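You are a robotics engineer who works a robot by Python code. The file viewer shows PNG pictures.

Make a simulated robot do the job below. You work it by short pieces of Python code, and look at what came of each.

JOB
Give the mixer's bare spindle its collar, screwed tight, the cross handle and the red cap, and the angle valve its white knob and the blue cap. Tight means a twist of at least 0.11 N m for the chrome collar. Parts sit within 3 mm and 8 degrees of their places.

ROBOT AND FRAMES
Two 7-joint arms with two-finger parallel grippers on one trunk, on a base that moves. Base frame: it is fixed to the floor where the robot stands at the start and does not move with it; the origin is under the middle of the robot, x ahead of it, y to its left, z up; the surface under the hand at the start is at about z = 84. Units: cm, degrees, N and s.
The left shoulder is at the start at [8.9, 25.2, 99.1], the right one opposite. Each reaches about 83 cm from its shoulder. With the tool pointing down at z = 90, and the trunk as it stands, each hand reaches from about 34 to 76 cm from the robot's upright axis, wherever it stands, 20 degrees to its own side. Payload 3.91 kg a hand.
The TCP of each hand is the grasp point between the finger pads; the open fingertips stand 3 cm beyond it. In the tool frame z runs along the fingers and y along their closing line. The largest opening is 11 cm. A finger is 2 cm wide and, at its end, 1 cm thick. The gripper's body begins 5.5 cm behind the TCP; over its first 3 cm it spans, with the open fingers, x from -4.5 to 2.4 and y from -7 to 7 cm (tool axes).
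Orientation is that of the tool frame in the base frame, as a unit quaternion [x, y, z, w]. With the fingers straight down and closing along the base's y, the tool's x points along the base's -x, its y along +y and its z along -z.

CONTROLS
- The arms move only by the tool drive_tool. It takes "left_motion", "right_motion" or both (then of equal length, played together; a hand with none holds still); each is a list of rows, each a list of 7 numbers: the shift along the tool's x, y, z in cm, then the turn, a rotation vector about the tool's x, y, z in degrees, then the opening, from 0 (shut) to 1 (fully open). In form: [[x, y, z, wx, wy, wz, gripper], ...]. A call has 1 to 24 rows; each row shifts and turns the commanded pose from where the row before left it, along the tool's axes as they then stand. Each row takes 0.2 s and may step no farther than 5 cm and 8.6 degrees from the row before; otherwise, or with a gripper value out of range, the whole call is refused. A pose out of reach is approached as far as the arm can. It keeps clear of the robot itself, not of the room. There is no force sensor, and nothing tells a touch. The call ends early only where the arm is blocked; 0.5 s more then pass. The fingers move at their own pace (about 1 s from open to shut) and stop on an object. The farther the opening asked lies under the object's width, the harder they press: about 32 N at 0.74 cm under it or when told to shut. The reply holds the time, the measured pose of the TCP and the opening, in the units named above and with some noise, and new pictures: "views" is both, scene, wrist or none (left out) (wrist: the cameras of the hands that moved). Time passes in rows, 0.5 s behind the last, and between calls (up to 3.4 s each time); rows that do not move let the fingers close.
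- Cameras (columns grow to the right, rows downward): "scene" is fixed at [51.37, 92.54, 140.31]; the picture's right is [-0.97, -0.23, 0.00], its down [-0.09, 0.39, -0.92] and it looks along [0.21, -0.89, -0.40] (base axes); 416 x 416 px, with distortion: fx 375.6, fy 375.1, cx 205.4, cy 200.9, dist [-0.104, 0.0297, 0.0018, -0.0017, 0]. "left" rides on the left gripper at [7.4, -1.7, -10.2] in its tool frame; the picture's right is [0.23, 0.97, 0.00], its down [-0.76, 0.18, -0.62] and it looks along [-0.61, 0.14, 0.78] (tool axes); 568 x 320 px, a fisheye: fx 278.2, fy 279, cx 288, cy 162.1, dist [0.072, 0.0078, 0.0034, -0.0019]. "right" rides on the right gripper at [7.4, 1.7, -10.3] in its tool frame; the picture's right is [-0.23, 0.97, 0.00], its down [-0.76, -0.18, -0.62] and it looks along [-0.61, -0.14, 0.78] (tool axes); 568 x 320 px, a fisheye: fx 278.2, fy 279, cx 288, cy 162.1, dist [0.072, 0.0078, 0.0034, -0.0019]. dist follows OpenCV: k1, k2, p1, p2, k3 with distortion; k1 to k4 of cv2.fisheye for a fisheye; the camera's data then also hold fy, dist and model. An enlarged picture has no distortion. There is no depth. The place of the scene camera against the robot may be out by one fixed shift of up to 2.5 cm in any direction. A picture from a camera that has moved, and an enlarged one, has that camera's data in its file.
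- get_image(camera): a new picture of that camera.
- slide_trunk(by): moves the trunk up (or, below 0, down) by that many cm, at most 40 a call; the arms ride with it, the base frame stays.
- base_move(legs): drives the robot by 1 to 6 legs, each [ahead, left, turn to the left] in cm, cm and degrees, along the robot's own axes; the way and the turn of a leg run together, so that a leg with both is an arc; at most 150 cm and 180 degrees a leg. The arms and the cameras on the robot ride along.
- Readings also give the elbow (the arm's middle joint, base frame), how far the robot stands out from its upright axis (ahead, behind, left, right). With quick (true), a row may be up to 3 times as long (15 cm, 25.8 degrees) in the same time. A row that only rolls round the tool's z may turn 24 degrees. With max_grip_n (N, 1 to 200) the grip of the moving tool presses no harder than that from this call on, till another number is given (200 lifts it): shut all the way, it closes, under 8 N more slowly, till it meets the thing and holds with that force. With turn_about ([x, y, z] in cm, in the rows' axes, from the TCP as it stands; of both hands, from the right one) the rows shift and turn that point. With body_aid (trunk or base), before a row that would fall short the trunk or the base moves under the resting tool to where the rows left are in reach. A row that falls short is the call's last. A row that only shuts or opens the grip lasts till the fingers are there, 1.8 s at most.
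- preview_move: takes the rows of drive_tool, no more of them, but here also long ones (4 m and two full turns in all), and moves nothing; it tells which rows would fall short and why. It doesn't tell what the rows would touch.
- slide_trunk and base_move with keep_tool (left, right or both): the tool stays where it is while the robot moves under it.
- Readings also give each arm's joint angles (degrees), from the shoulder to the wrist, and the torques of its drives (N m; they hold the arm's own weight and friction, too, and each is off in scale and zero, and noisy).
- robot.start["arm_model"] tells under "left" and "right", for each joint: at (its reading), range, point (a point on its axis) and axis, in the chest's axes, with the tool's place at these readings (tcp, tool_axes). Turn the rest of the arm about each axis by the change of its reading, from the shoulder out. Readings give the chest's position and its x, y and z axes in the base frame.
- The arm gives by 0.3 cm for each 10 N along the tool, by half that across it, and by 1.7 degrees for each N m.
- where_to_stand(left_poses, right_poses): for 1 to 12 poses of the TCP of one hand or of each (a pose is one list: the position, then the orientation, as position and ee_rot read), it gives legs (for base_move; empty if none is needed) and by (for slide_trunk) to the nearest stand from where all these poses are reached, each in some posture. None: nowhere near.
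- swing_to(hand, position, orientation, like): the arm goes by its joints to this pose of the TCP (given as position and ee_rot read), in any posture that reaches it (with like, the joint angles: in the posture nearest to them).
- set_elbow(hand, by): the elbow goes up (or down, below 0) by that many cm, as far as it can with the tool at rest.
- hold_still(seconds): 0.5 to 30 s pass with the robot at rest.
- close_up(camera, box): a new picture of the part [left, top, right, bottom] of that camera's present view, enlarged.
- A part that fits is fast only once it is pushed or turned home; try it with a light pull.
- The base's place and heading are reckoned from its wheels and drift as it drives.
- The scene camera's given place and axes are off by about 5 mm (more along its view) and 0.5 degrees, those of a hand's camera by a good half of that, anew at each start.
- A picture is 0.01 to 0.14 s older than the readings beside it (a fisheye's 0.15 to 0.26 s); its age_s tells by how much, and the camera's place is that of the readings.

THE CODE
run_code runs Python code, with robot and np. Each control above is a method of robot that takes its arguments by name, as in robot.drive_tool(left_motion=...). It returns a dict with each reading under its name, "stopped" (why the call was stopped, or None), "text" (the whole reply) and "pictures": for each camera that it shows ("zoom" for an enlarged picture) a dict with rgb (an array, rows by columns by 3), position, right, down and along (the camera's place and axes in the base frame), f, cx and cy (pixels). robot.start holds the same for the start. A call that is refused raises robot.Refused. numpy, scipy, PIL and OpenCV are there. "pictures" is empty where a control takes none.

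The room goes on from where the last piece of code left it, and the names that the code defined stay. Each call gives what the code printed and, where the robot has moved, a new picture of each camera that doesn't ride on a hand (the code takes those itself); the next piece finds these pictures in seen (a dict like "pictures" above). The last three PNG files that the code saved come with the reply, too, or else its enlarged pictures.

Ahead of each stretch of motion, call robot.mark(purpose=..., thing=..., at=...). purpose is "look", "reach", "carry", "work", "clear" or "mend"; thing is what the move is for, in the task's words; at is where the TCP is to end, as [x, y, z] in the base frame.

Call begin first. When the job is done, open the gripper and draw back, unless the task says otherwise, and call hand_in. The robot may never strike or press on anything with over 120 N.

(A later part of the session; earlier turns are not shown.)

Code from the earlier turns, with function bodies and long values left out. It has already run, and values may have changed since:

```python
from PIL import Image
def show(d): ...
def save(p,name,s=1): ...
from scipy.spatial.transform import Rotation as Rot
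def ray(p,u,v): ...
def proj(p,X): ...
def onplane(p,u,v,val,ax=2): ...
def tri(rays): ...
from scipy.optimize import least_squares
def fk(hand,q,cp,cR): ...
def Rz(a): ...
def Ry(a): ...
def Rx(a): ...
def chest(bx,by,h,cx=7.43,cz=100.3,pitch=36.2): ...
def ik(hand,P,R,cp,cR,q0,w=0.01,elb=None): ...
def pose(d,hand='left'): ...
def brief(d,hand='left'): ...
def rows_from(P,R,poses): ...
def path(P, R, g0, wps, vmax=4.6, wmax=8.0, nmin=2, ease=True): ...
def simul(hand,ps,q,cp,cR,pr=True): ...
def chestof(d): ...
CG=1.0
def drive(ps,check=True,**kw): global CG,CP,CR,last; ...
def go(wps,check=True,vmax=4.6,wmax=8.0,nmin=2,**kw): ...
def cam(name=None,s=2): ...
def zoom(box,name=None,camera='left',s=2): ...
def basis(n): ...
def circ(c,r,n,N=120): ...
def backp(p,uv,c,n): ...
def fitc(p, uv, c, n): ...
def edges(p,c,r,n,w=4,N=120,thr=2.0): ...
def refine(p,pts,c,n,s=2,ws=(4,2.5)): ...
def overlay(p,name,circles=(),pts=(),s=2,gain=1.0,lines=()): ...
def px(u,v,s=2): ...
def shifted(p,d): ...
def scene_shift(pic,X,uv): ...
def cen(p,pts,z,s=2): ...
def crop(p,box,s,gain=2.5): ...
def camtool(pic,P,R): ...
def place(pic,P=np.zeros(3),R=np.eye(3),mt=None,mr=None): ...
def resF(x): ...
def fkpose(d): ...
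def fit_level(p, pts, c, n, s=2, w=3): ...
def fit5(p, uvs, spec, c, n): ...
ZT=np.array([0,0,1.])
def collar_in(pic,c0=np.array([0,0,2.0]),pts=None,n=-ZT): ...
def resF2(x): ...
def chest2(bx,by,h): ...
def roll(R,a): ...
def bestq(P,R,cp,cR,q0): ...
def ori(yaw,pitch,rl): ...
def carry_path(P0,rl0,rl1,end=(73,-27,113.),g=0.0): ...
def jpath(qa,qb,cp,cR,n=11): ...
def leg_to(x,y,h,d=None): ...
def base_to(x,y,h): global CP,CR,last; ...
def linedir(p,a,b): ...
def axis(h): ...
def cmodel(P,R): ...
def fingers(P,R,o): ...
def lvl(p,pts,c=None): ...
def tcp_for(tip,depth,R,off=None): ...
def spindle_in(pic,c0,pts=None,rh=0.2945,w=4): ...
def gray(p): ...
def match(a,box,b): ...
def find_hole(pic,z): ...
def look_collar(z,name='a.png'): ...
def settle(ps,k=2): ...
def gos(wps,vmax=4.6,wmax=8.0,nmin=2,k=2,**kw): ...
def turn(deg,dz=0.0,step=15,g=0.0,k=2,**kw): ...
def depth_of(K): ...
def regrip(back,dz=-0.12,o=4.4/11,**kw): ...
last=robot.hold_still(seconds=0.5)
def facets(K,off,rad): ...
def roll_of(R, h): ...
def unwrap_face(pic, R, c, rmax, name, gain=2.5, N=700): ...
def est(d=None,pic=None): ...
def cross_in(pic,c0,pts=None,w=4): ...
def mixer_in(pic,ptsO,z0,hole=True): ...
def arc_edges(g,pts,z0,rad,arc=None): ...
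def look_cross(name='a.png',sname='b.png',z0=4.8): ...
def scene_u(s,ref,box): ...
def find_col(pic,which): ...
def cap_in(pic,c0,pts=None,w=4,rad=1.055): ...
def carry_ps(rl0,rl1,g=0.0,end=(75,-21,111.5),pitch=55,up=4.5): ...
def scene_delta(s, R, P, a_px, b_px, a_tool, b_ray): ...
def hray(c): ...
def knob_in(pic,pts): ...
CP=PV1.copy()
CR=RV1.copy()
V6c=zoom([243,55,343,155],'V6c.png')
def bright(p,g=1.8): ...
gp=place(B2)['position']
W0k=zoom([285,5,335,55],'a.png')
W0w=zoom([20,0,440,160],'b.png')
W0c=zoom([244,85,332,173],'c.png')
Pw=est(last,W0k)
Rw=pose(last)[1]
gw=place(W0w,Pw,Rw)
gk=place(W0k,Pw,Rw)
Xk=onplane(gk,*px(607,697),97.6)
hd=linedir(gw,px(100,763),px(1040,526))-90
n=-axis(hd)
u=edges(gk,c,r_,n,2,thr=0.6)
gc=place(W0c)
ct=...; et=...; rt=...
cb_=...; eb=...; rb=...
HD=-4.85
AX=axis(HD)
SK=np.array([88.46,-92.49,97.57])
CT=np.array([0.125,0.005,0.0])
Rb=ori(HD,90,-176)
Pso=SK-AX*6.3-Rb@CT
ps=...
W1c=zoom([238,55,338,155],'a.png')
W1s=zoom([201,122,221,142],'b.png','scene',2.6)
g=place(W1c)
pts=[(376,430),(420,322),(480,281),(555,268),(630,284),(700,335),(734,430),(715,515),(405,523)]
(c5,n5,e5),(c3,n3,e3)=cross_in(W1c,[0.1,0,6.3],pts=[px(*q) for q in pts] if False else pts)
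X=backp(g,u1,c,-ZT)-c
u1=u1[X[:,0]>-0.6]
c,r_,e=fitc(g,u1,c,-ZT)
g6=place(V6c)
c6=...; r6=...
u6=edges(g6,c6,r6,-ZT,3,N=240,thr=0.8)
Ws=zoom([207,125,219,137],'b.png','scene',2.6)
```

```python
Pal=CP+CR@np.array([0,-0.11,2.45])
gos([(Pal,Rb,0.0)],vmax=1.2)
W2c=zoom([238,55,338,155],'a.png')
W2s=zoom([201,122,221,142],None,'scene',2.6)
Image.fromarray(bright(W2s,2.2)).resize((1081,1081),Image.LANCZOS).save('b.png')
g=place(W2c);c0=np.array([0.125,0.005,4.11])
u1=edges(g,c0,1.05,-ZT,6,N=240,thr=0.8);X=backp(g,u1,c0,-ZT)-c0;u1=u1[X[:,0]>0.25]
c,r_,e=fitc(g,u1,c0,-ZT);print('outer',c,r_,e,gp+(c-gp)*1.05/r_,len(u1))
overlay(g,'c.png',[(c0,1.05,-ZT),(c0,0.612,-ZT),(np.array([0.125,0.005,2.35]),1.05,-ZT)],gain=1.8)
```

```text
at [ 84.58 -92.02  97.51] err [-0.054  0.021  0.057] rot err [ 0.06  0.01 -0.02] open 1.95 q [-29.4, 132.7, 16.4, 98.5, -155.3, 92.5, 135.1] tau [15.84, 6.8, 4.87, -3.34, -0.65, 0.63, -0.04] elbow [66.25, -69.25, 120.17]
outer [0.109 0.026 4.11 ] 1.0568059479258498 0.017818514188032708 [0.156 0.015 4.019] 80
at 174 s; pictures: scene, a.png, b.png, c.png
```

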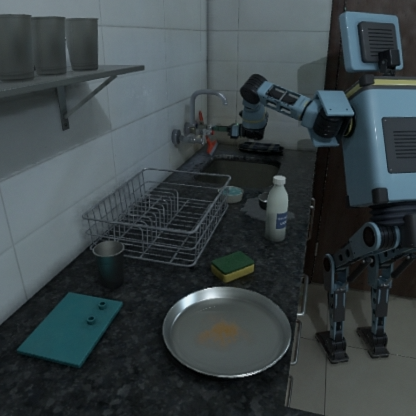

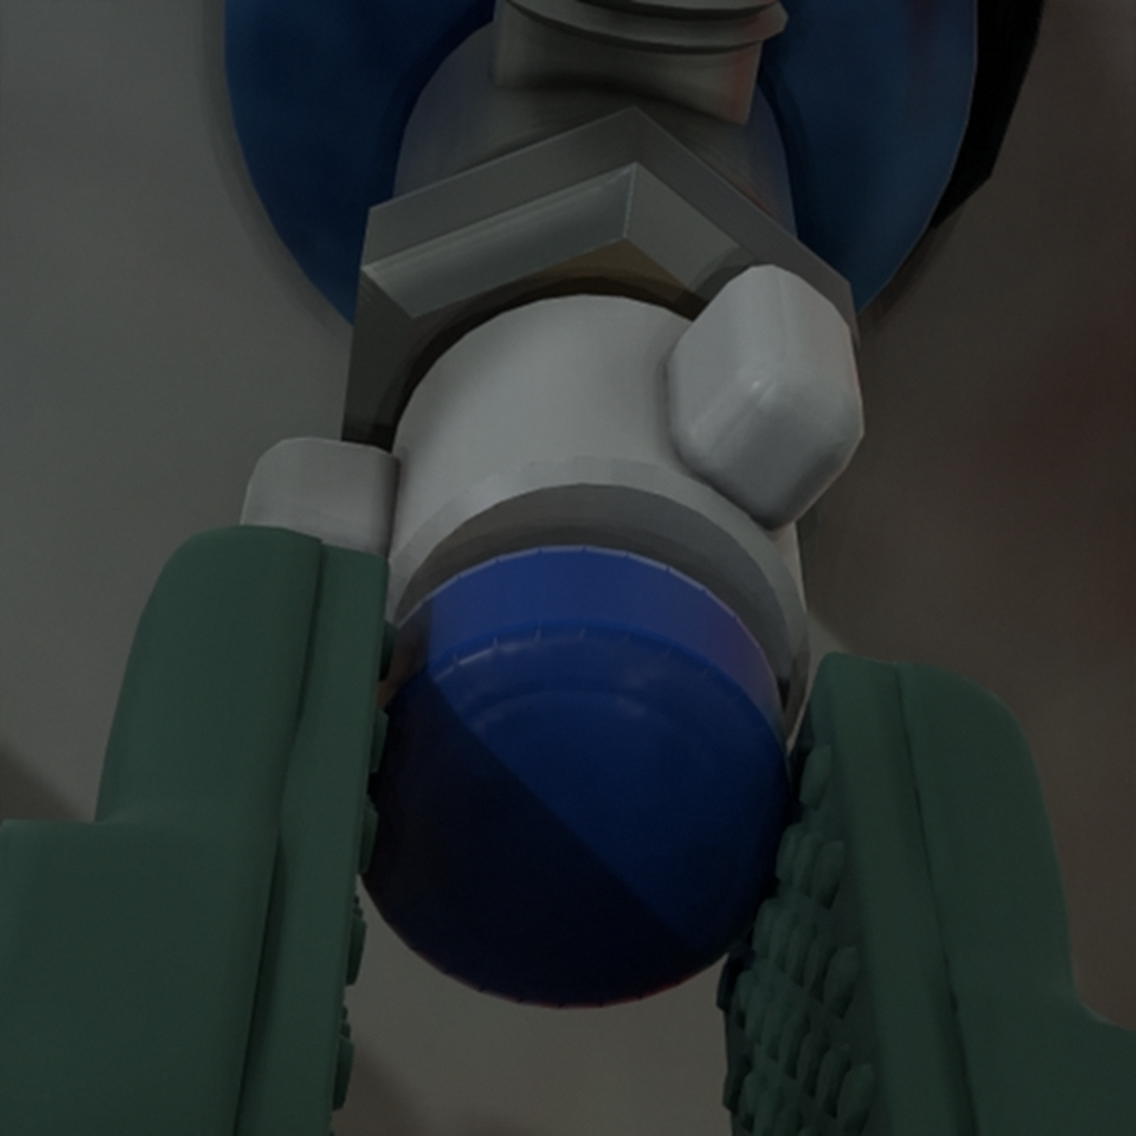

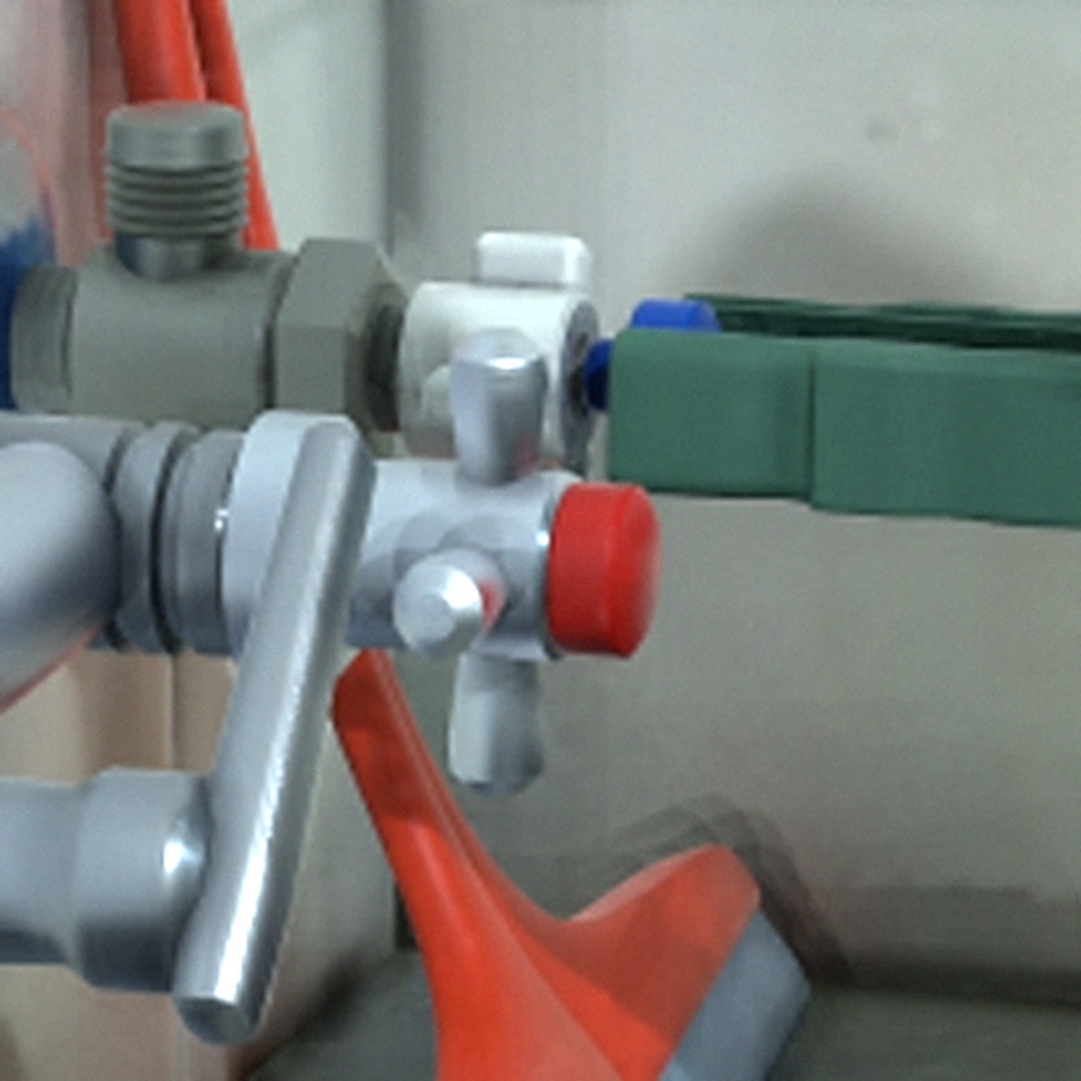

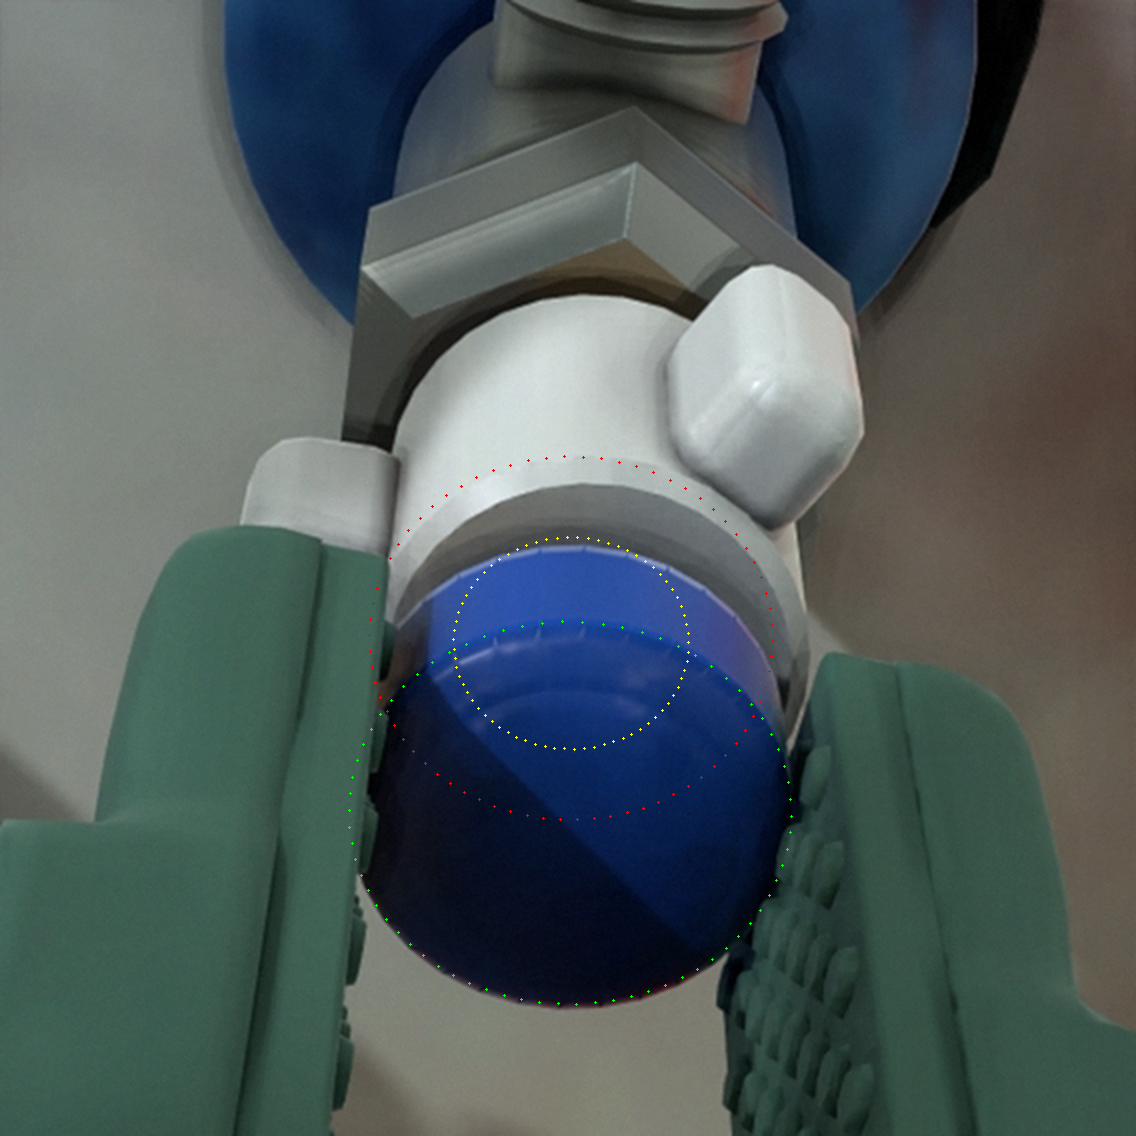

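```python
pts=[(400,608),(425,563),(470,519),(520,494),(580,484),(640,490),(700,517),(750,562),(780,615),(790,670)]
c,r_,e=fitc(g,[px(*q) for q in pts],np.array([0,0,4.05]),-ZT);print(c,r_,e)
u1=edges(g,c,r_,-ZT,2,N=240,thr=0.8);X=backp(g,u1,c,-ZT)-c;a=np.degrees(np.arctan2(X[:,1],X[:,0]));u1=u1[(a>-75)&(a<75)]
c,r_,e=fitc(g,u1,c,-ZT);print(c,r_,e,gp+(c-gp)*1.05/r_,len(u1))
for z in (3.95,4.05,4.15,4.25):
    X=backp(g,u1,np.array([0,0,z]),-ZT)
    f=least_squares(lambda q:np.hypot(X[:,0]-q[0],X[:,1]-q[1])-1.05,[0,0]);print(z,f.x,np.std(f.fun))
overlay(g,'a.png',[(c,r_,-ZT),(np.array([0.125,0.005,2.35]),1.05,-ZT)],gain=1.8)
# hand's travel in the scene picture
d,m=match(W1s,[296,118,400,200],W2s);print('scene px',d*2.6,m)
P2,R2=pose(last)
print('scale: px per cm along axis, tool x, tool y',[(proj(W2s,np.array([P2+v]))-proj(W2s,np.array([P2])))[0]*2.6 for v in (AX,R2[:,0],R2[:,1])])
print(np.degrees(Rot.from_matrix(R2.T@Rb).as_rotvec()))
```

```text
[0.04  0.117 4.05 ] 1.037534006592654 0.004267000186517378
[0.031 0.119 4.05 ] 1.0537118217290717 0.0014205893283371074 [0.057 0.112 4.   ] 92
3.95 [0.079 0.106] 0.002386220363533225
4.05 [0.035 0.118] 0.002372865724430057
4.15 [-0.008  0.13 ] 0.003537678617918875
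4.25 [-0.051  0.141] 0.005158688442240867
scene px [-186.55  -15.6 ] 0.8525984883308411
scale: px per cm along axis, tool x, tool y [array([-72.195,  -5.339]), array([  3.108, -75.388]), array([ 19.599, -10.777])]
[ 0.017  0.009 -0.056]
at 174 s; pictures: a.png
```

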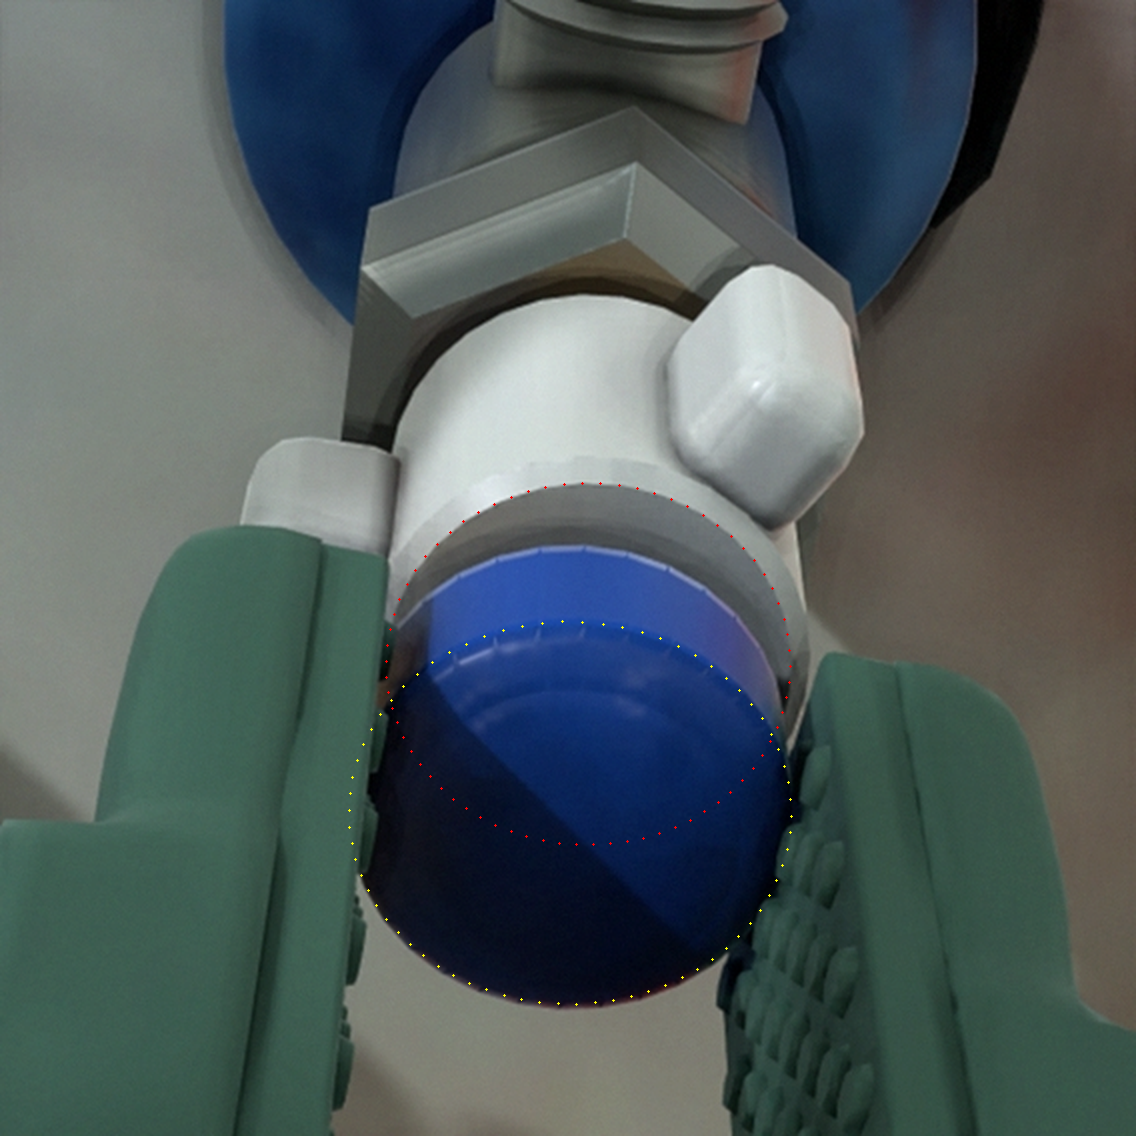

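```python
Pal2=CP+CR@np.array([-0.06,0.095,0.1])
gos([(Pal2,Rb,0.0)],vmax=1.0,nmin=1,k=2)
W3c=zoom([238,55,338,155],None)
W3s=zoom([201,122,221,142],None,'scene',2.6)
Image.fromarray(bright(W3s,2.2)).resize((1081,1081),Image.LANCZOS).save('b.png')
def face_fit(pic,c0,ws=(7,3,2)):
    g=place(pic);c=np.array(c0,float);r_=1.05
    for w in ws:
        u1=edges(g,c,r_,-ZT,w,N=240,thr=1.5);X=backp(g,u1,c,-ZT)-c;a=np.degrees(np.arctan2(X[:,1],X[:,0]));u1=u1[(a>-72)&(a<72)]
        c,r_,e=fitc(g,u1,c,-ZT)
    return c,r_,e,gp+(c-gp)*1.05/r_,len(u1)
f=face_fit(W3c,[0.1,0.04,3.92]);print(f)
print('scene px',match(W2s,[226,112,330,190],W3s)[0]*2.6)
overlay(place(W3c),'a.png',[(f[0],f[1],-ZT),(np.array([0.125,0.005,2.35]),1.05,-ZT)],gain=1.8)
```

```text
at [ 84.88 -92.23  97.42] err [ 0.154 -0.09   0.033] rot err [ 0.14  0.   -0.1 ] open 1.95 q [-29.7, 132.8, 16.5, 98.0, -155.3, 92.2, 135.1] tau [16.74, 5.53, 4.73, -3.11, -0.76, 0.75, -0.08] elbow [66.17, -69.59, 120.17]
(array([0.132, 0.034, 3.92 ]), np.float64(1.0244280587988723), 0.0054073470920572575, array([-0.049,  0.076,  4.268]), 29)
scene px [-5.2   4.55]
at 175 s; pictures: scene, b.png, a.png
```

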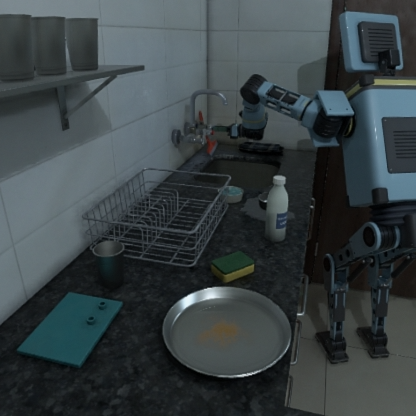

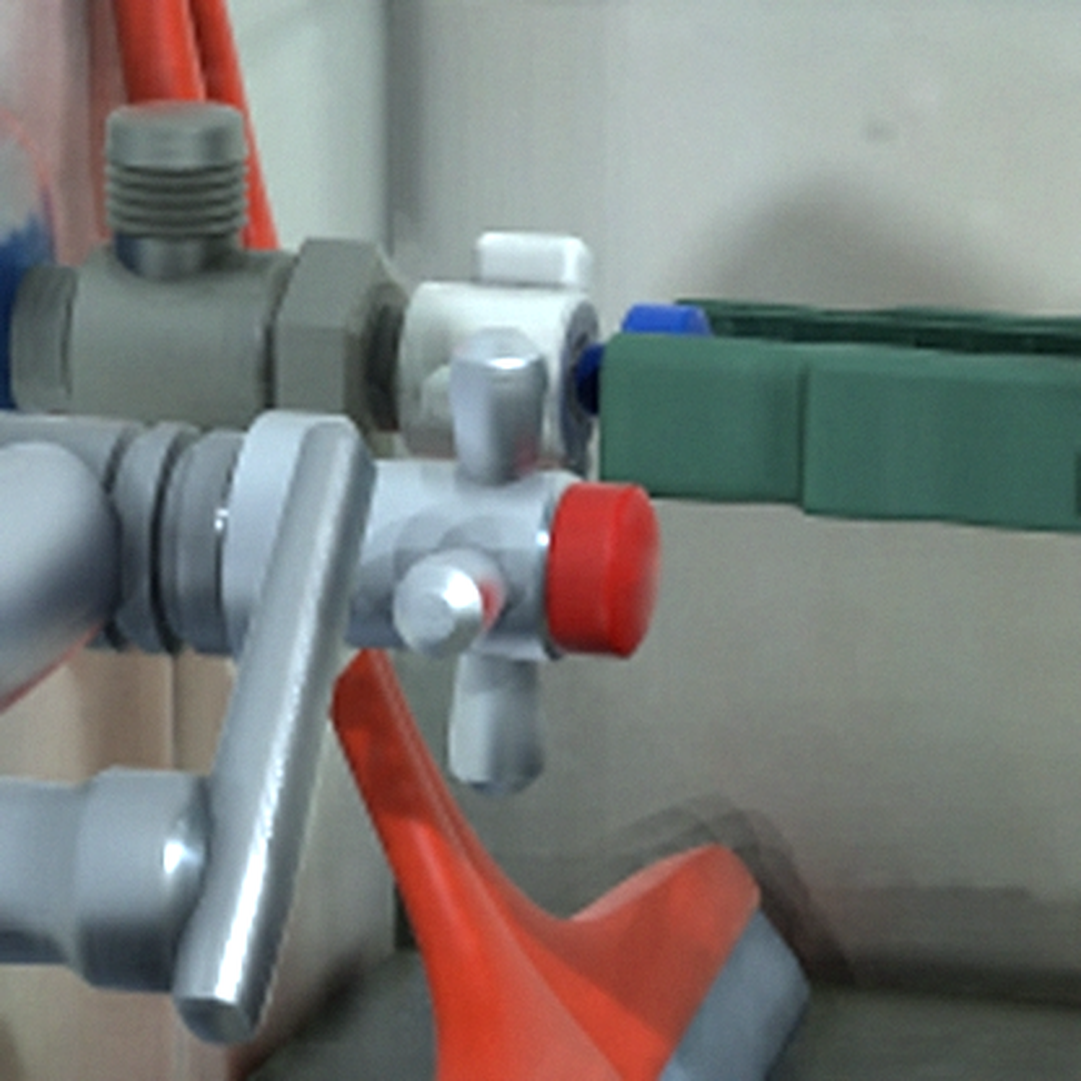

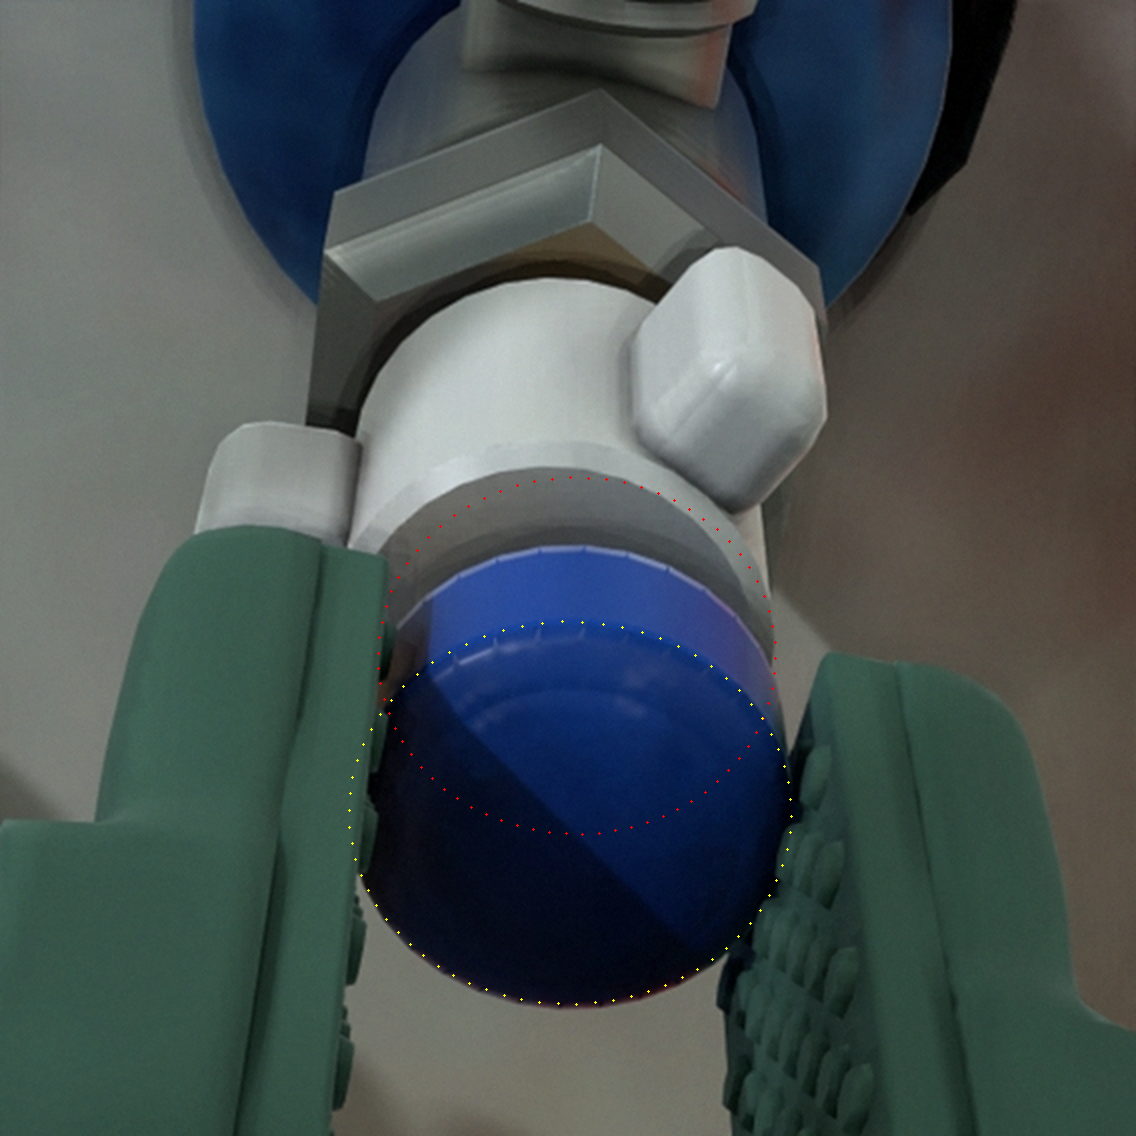

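```python
g=place(W3c)
pts=[(385,548),(420,512),(470,482),(520,468),(560,466),(610,473),(660,497),(705,535),(735,578),(750,620)]
c,r_,e=fitc(g,[px(*q) for q in pts],np.array([0,0,3.9]),-ZT);print(c,r_,e)
f=face_fit(W3c,c,ws=(3,2,2));print(f)
overlay(g,'a.png',[(f[0],f[1],-ZT),(np.array([0.125,0.005,2.35]),1.05,-ZT)],gain=1.8)
print(match(W2c,[330,120,440,270],W3c))
W3d=zoom([238,55,338,155],None);print('still?',match(W3c,[310,110,420,260],W3d))
print(fkpose(last)[0],pose(last)[0],CP)
```

```text
[ 0.176 -0.108  3.9  ] 1.0187228896217664 0.003393913240377855
(array([ 0.143, -0.11 ,  3.9  ]), np.float64(1.0502600431770117), 0.0021709577999616814, array([ 0.145, -0.111,  3.897]), 92)
(array([-18.25,  -8.75]), 0.992377758026123)
still? (array([0., 0.]), 0.9995864629745483)
[ 84.796 -92.186  97.37 ] [ 84.88 -92.23  97.42] [ 84.726 -92.14   97.387]
at 175 s; pictures: a.png
```

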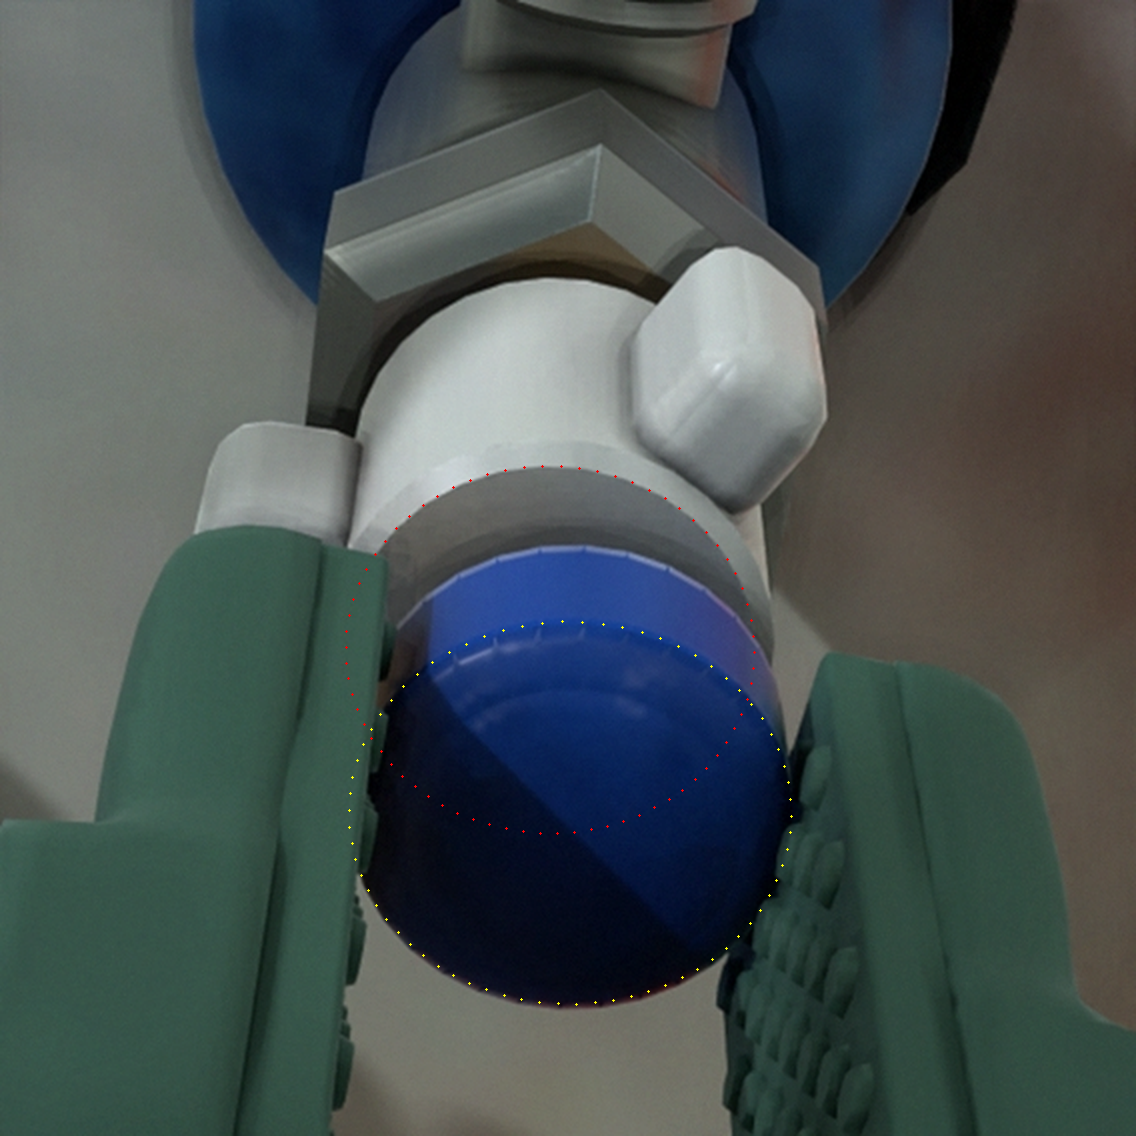

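```python
robot.mark(purpose='work',thing='blue cap: press into the white knob',at=list(CP+0.8*AX))
Pb0=CP+CR@np.array([0.01,-0.065,0.0])
drive([(Pb0+0.04*AX,Rb,0.0),(Pb0+0.25*AX,Rb,0.0),(Pb0+0.48*AX,Rb,0.0),(Pb0+0.48*AX,Rb,0.0),(Pb0+0.48*AX,Rb,0.0)])
W4c=zoom([238,55,338,155],None)
W4s=zoom([201,122,221,142],None,'scene',2.6)
Image.fromarray(bright(W4s,2.2)).resize((1081,1081),Image.LANCZOS).save('b.png')
print('scene px',match(W3s,[240,112,330,180],W4s)[0]*2.6, 'hand',match(W3c,[310,110,420,260],W4c))
overlay(place(W4c),'a.png',[(np.array([0.125,0.005,3.45]),1.05,-ZT),(np.array([0.125,0.005,2.35]),1.05,-ZT)],gain=1.8)
```

```text
at [ 85.21 -92.25  97.4 ] err [ 0.    -0.133 -0.001] rot err [ 0.06 -0.    0.15] open 1.95 q [-29.8, 132.7, 16.4, 97.3, -155.5, 91.5, 135.0] tau [16.32, 6.63, 4.96, -3.11, -0.78, 0.61, -0.04] elbow [66.21, -69.27, 119.98]
scene px [-30.55   0.  ] hand (array([ 9.5 , 19.25]), 0.960698127746582)
at 176 s; pictures: scene, b.png, a.png
```

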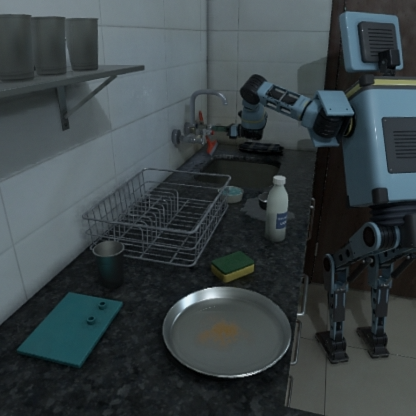

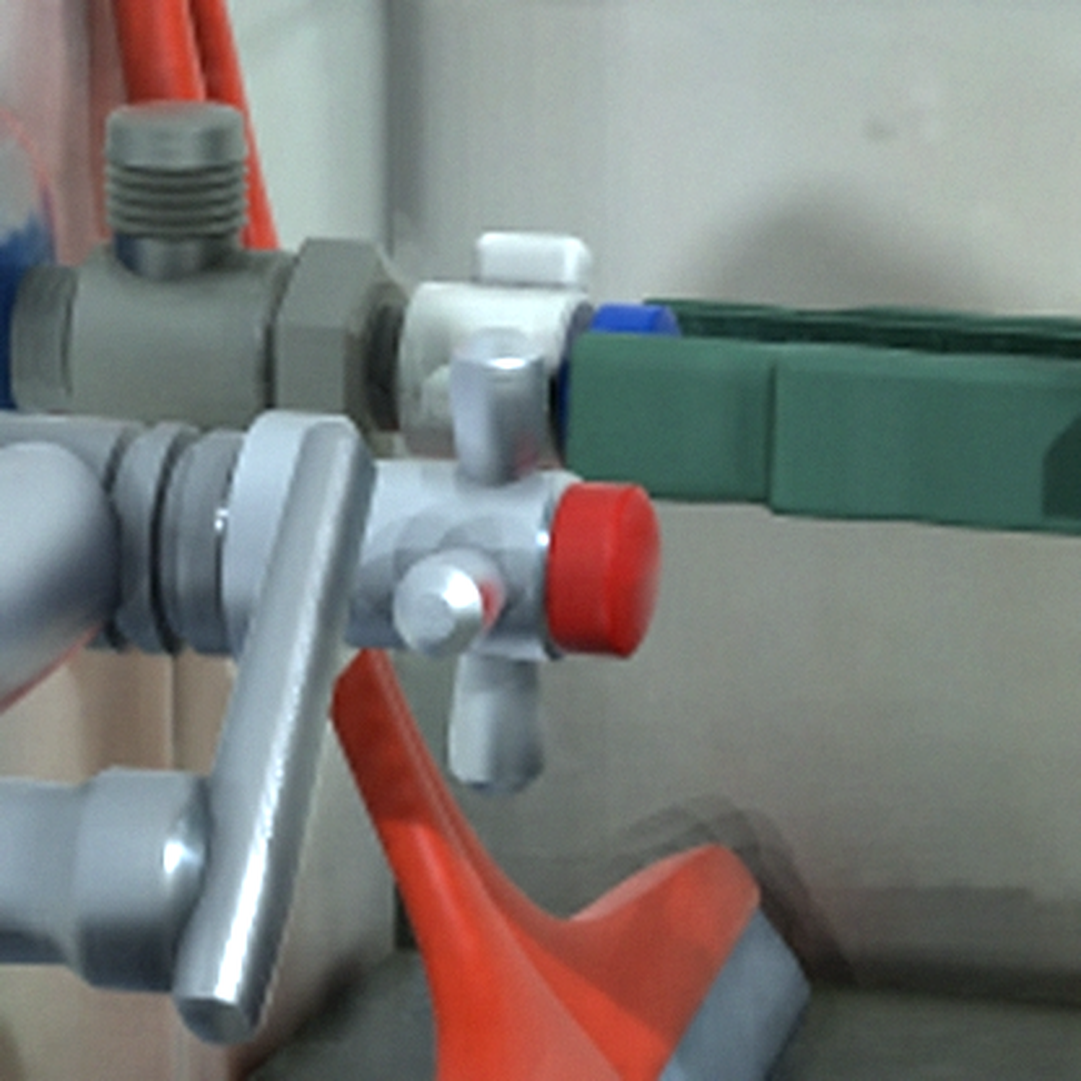

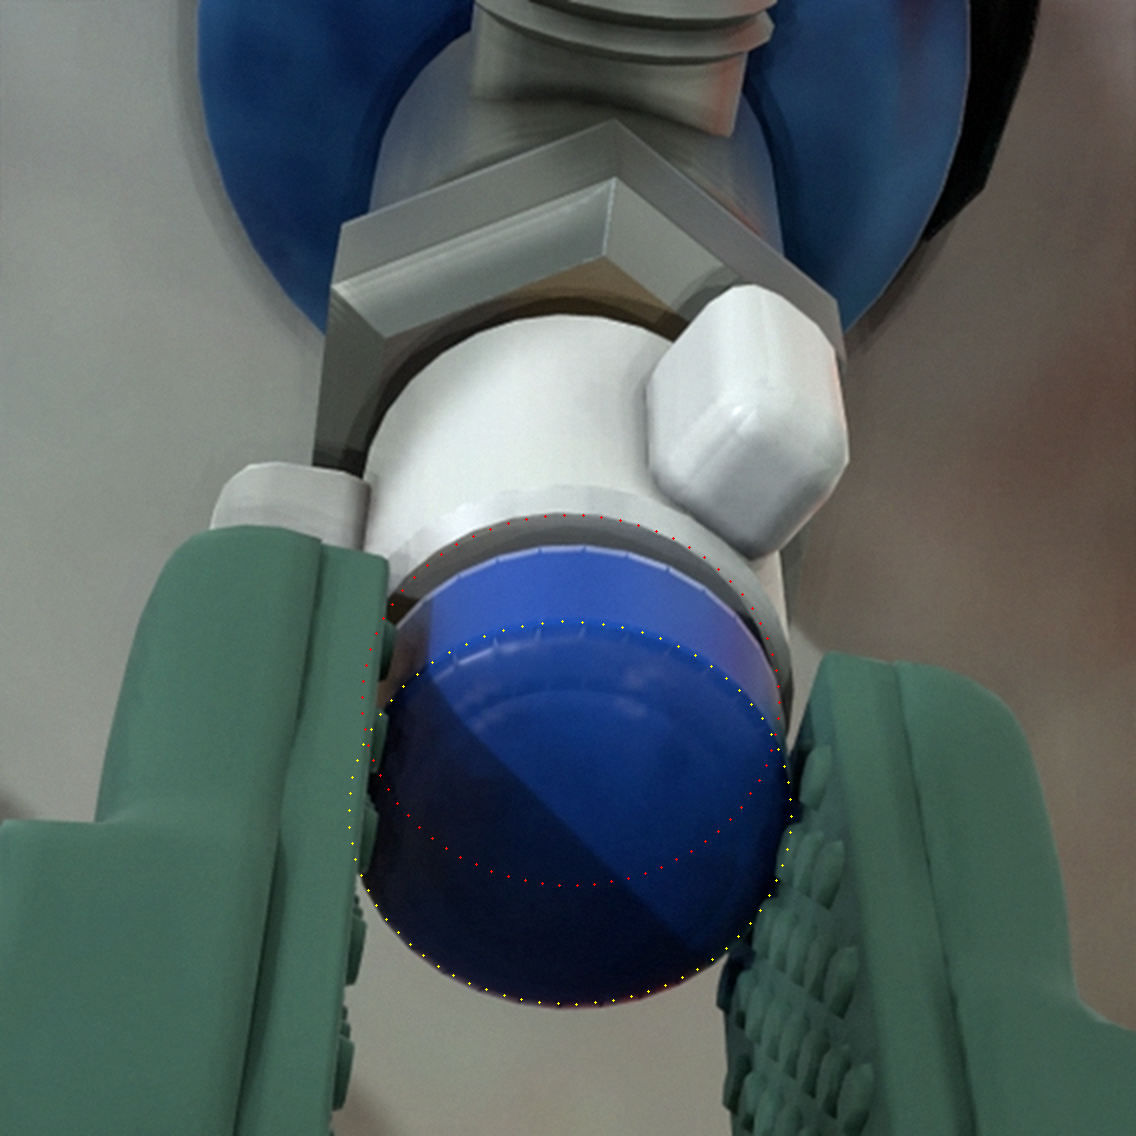

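```python
drive([(Pb0+0.75*AX,Rb,0.0),(Pb0+1.05*AX,Rb,0.0),(Pb0+1.33*AX,Rb,0.0),(Pb0+1.33*AX,Rb,0.0),(Pb0+1.33*AX,Rb,0.0)])
W5c=zoom([238,55,338,155],None)
W5s=zoom([201,122,221,142],None,'scene',2.6)
Image.fromarray(bright(W5s,2.2)).resize((1081,1081),Image.LANCZOS).save('b.png')
print('scene px',match(W4s,[240,112,330,180],W5s)[0]*2.6, 'hand',match(W4c,[320,130,430,280],W5c),'cap in hand',match(W4c,[215,300,380,505],W5c))
overlay(place(W5c),'a.png',[(np.array([0.125,0.005,3.1]),1.05,-ZT),(np.array([0.125,0.005,2.35]),1.05,-ZT)],gain=1.8)
print((est()-Pb0)@AX)
```

```text
at [ 85.59 -92.13  97.3 ] err [-0.467  0.059 -0.101] rot err [ 0.22 -0.   -0.02] open 1.95 q [-30.0, 132.5, 16.3, 96.5, -155.6, 90.7, 134.8] tau [18.26, 4.48, 3.75, -7.32, -1.3, 0.58, -0.04] elbow [66.06, -69.26, 119.84]
scene px [-20.15  -2.6 ] hand (array([ 4.25, 13.75]), 0.981348991394043) cap in hand (array([0. , 0.5]), 0.9347787499427795)
0.8257492913759771
at 177 s; pictures: scene, b.png, a.png
```

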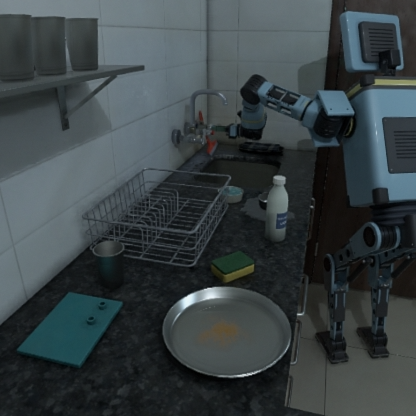

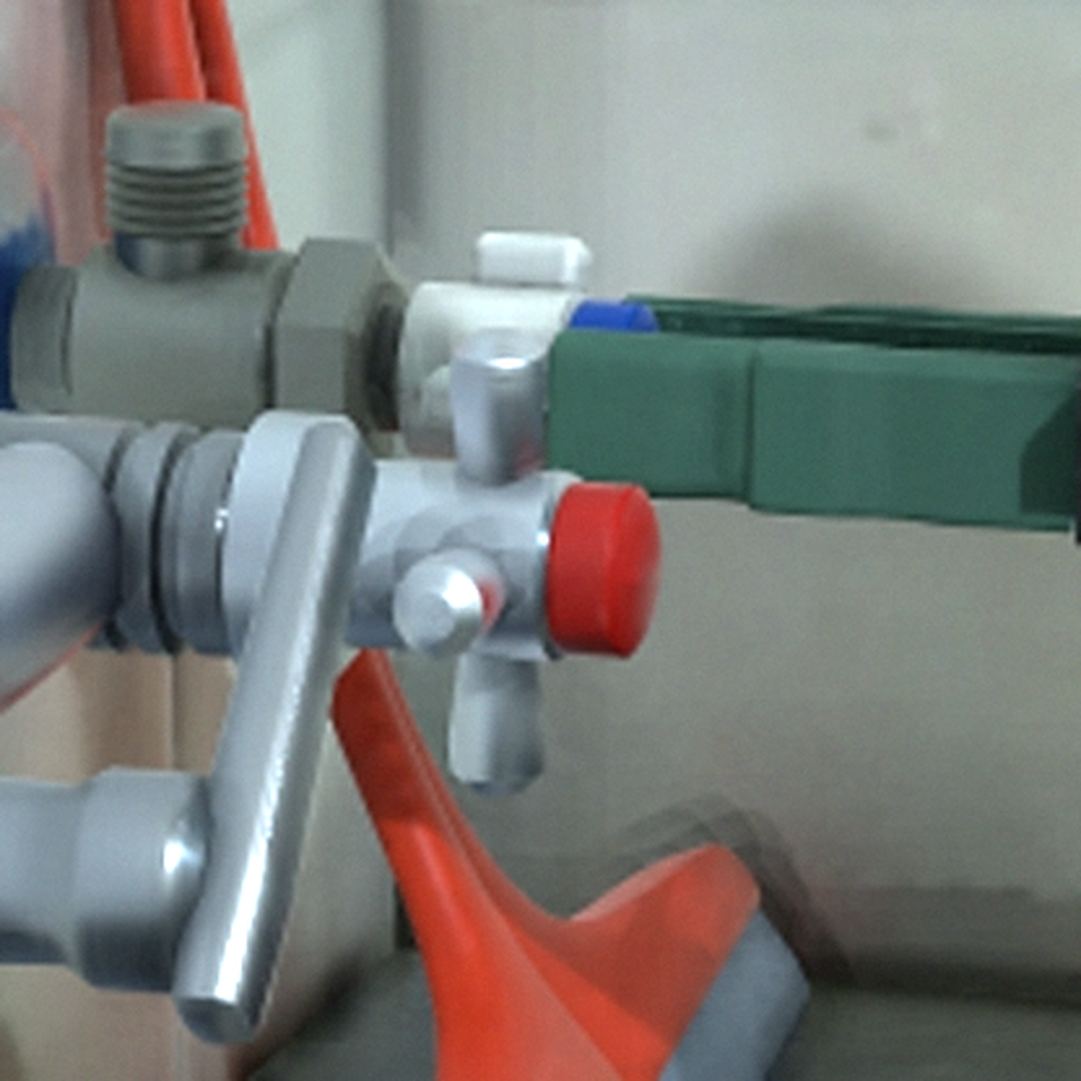

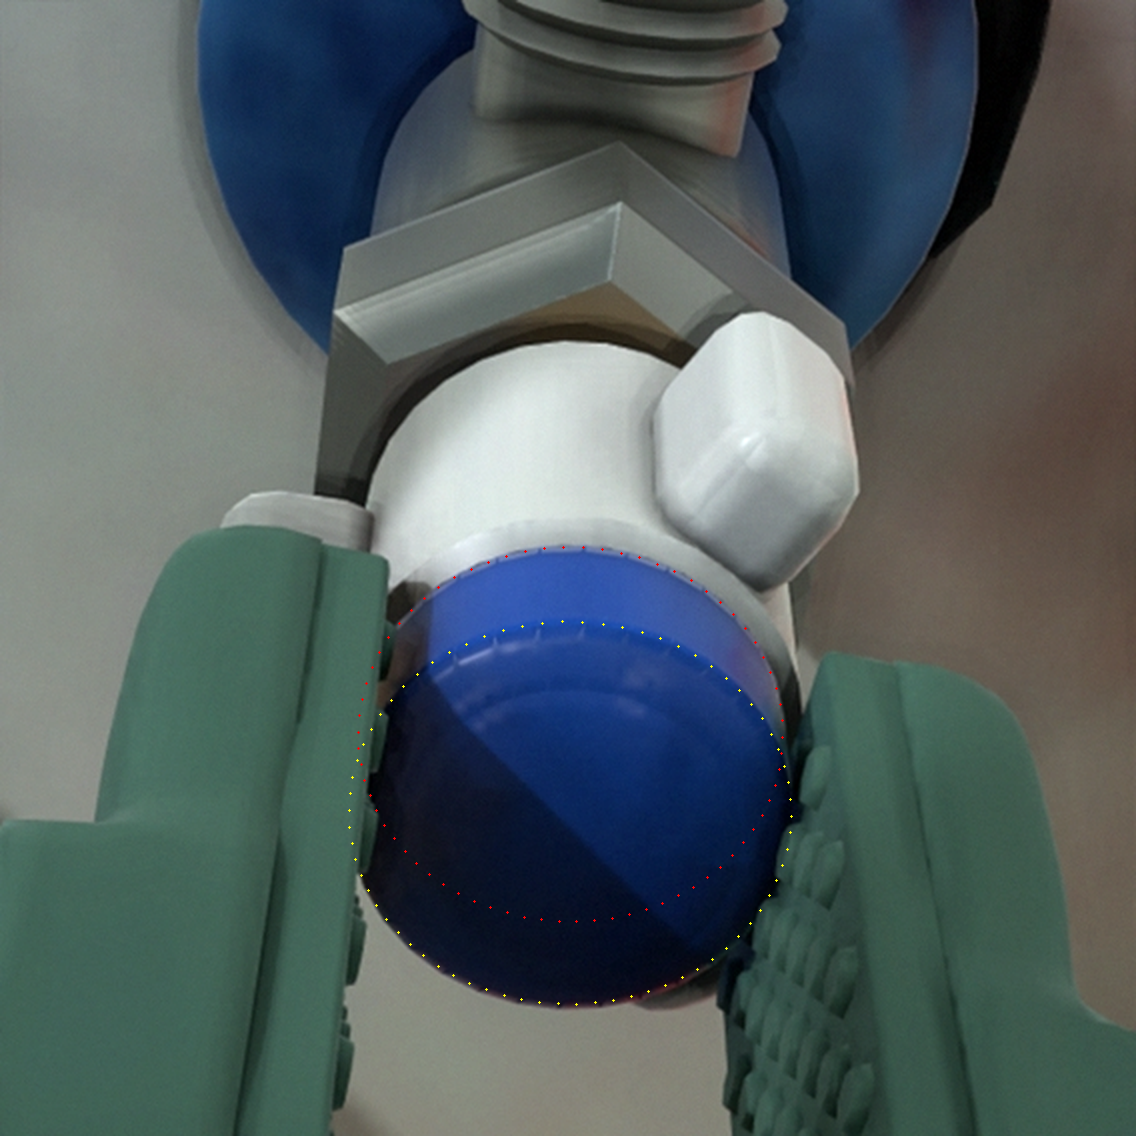

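```python
robot.mark(purpose='work',thing='blue cap: light pull check',at=list(Pb0+0.65*AX))
gos([(Pb0+0.65*AX,Rb,0.0)],vmax=1.0,k=2)
W6c=zoom([238,55,338,155],None)
W6s=zoom([201,122,221,142],None,'scene',2.6)
print('scene px',match(W5s,[232,112,330,180],W6s)[0]*2.6, 'hand',match(W5c,[320,140,435,295],W6c),'cap in hand',match(W5c,[215,300,380,505],W6c))
overlay(place(W6c),'a.png',[(np.array([0.125,0.005,3.1]),1.05,-ZT),(np.array([0.125,0.005,2.35]),1.05,-ZT)],gain=1.8)
print((est()-Pb0)@AX)
```

```text
at [ 85.59 -92.12  97.3 ] err [ 0.211  0.011 -0.101] rot err [ 0.22 -0.   -0.02] open 1.95 q [-29.8, 132.5, 16.3, 96.9, -155.7, 91.1, 134.9] tau [16.28, 6.07, 4.63, -3.69, -0.66, 0.72, -0.03] elbow [66.15, -69.47, 119.75]
scene px [0. 0.] hand (array([ 0.25, -0.25]), 0.9988070130348206) cap in hand (array([0., 0.]), 0.9983507990837097)
0.8438801507480207
at 178 s; pictures: scene, a.png
```

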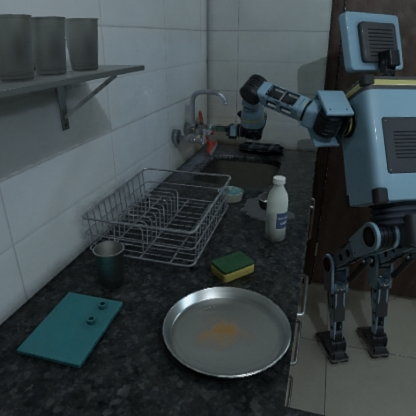

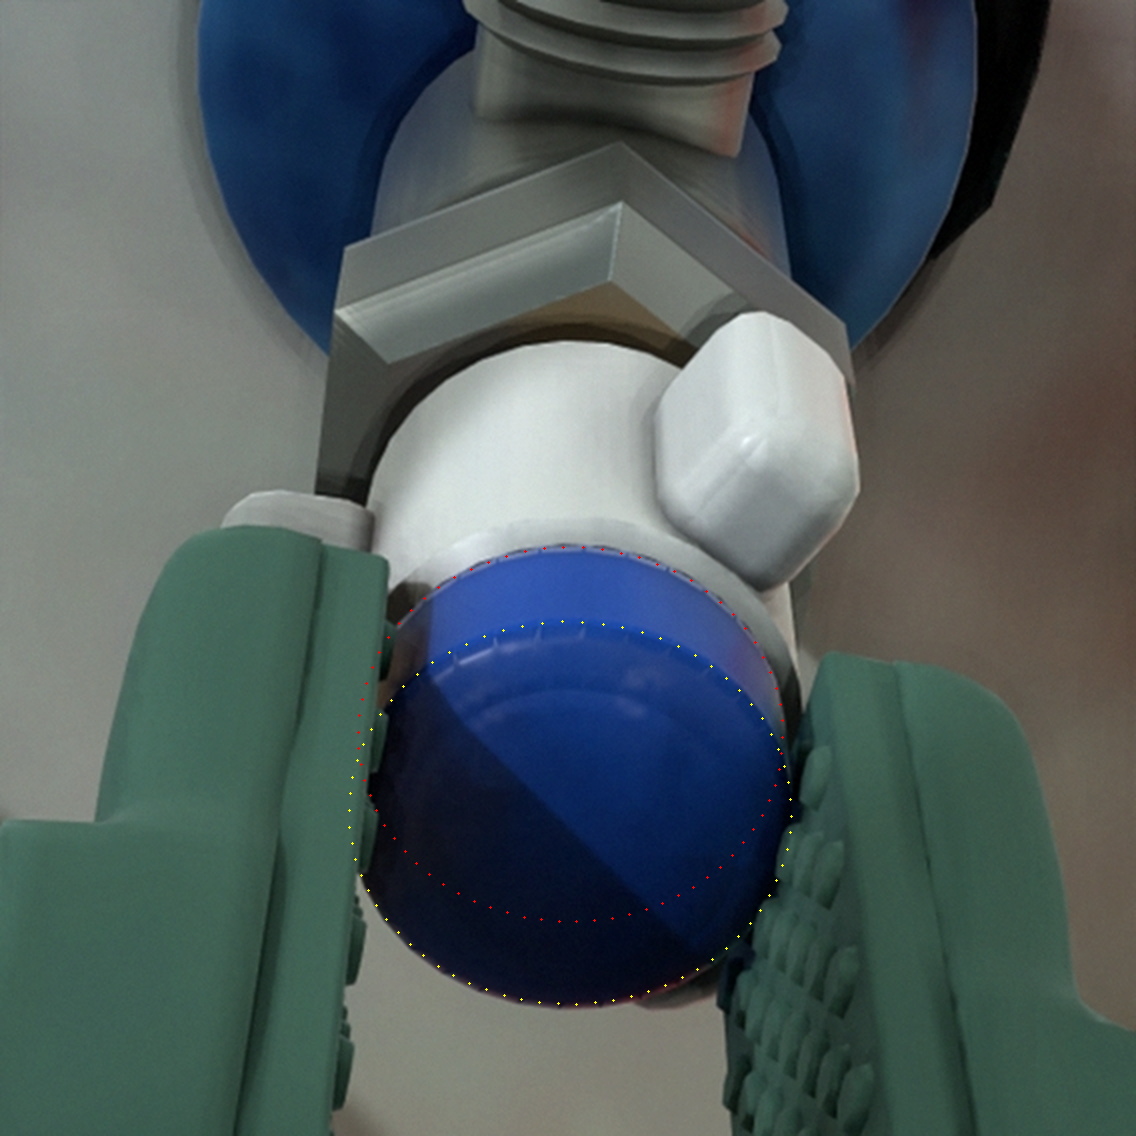

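```python
robot.mark(purpose='clear',thing='blue cap',at=[70,-88,106])
Pn=Pb0+0.78*AX
ps=[(Pn,Rb,0.0),(Pn,Rb,3.6/11)]+settle(path(Pn,Rb,3.6/11,[(Pn-4*AX,Rb,4.5/11),(np.array([75,-90.3,101.]),ori(-7,82,-175),0.85),(np.array([70,-88,106.]),ori(-9,70,-172),1.0)]))
drive(ps)
F1=zoom([201,122,221,142],None,'scene',2.6)
Image.fromarray(bright(F1,2.0)).resize((1081,1081),Image.LANCZOS).save('a.png')
F2=cam(None)
Image.fromarray(bright(F2,1.6)).resize((1136,640),Image.LANCZOS).save('b.png')
```

```text
at [ 70.08 -88.08 105.89] err [ 0.08 -0.08 -0.11] rot err [ 0.15 -0.07 -0.02] open 10.98 q [-2.6, 126.9, 23.5, 129.9, -132.8, 100.8, 119.0] tau [12.25, 8.04, 5.84, -2.2, -0.86, 0.49, -0.06] elbow [65.6, -61.14, 126.67]
at 180 s; pictures: scene, a.png, b.png
```

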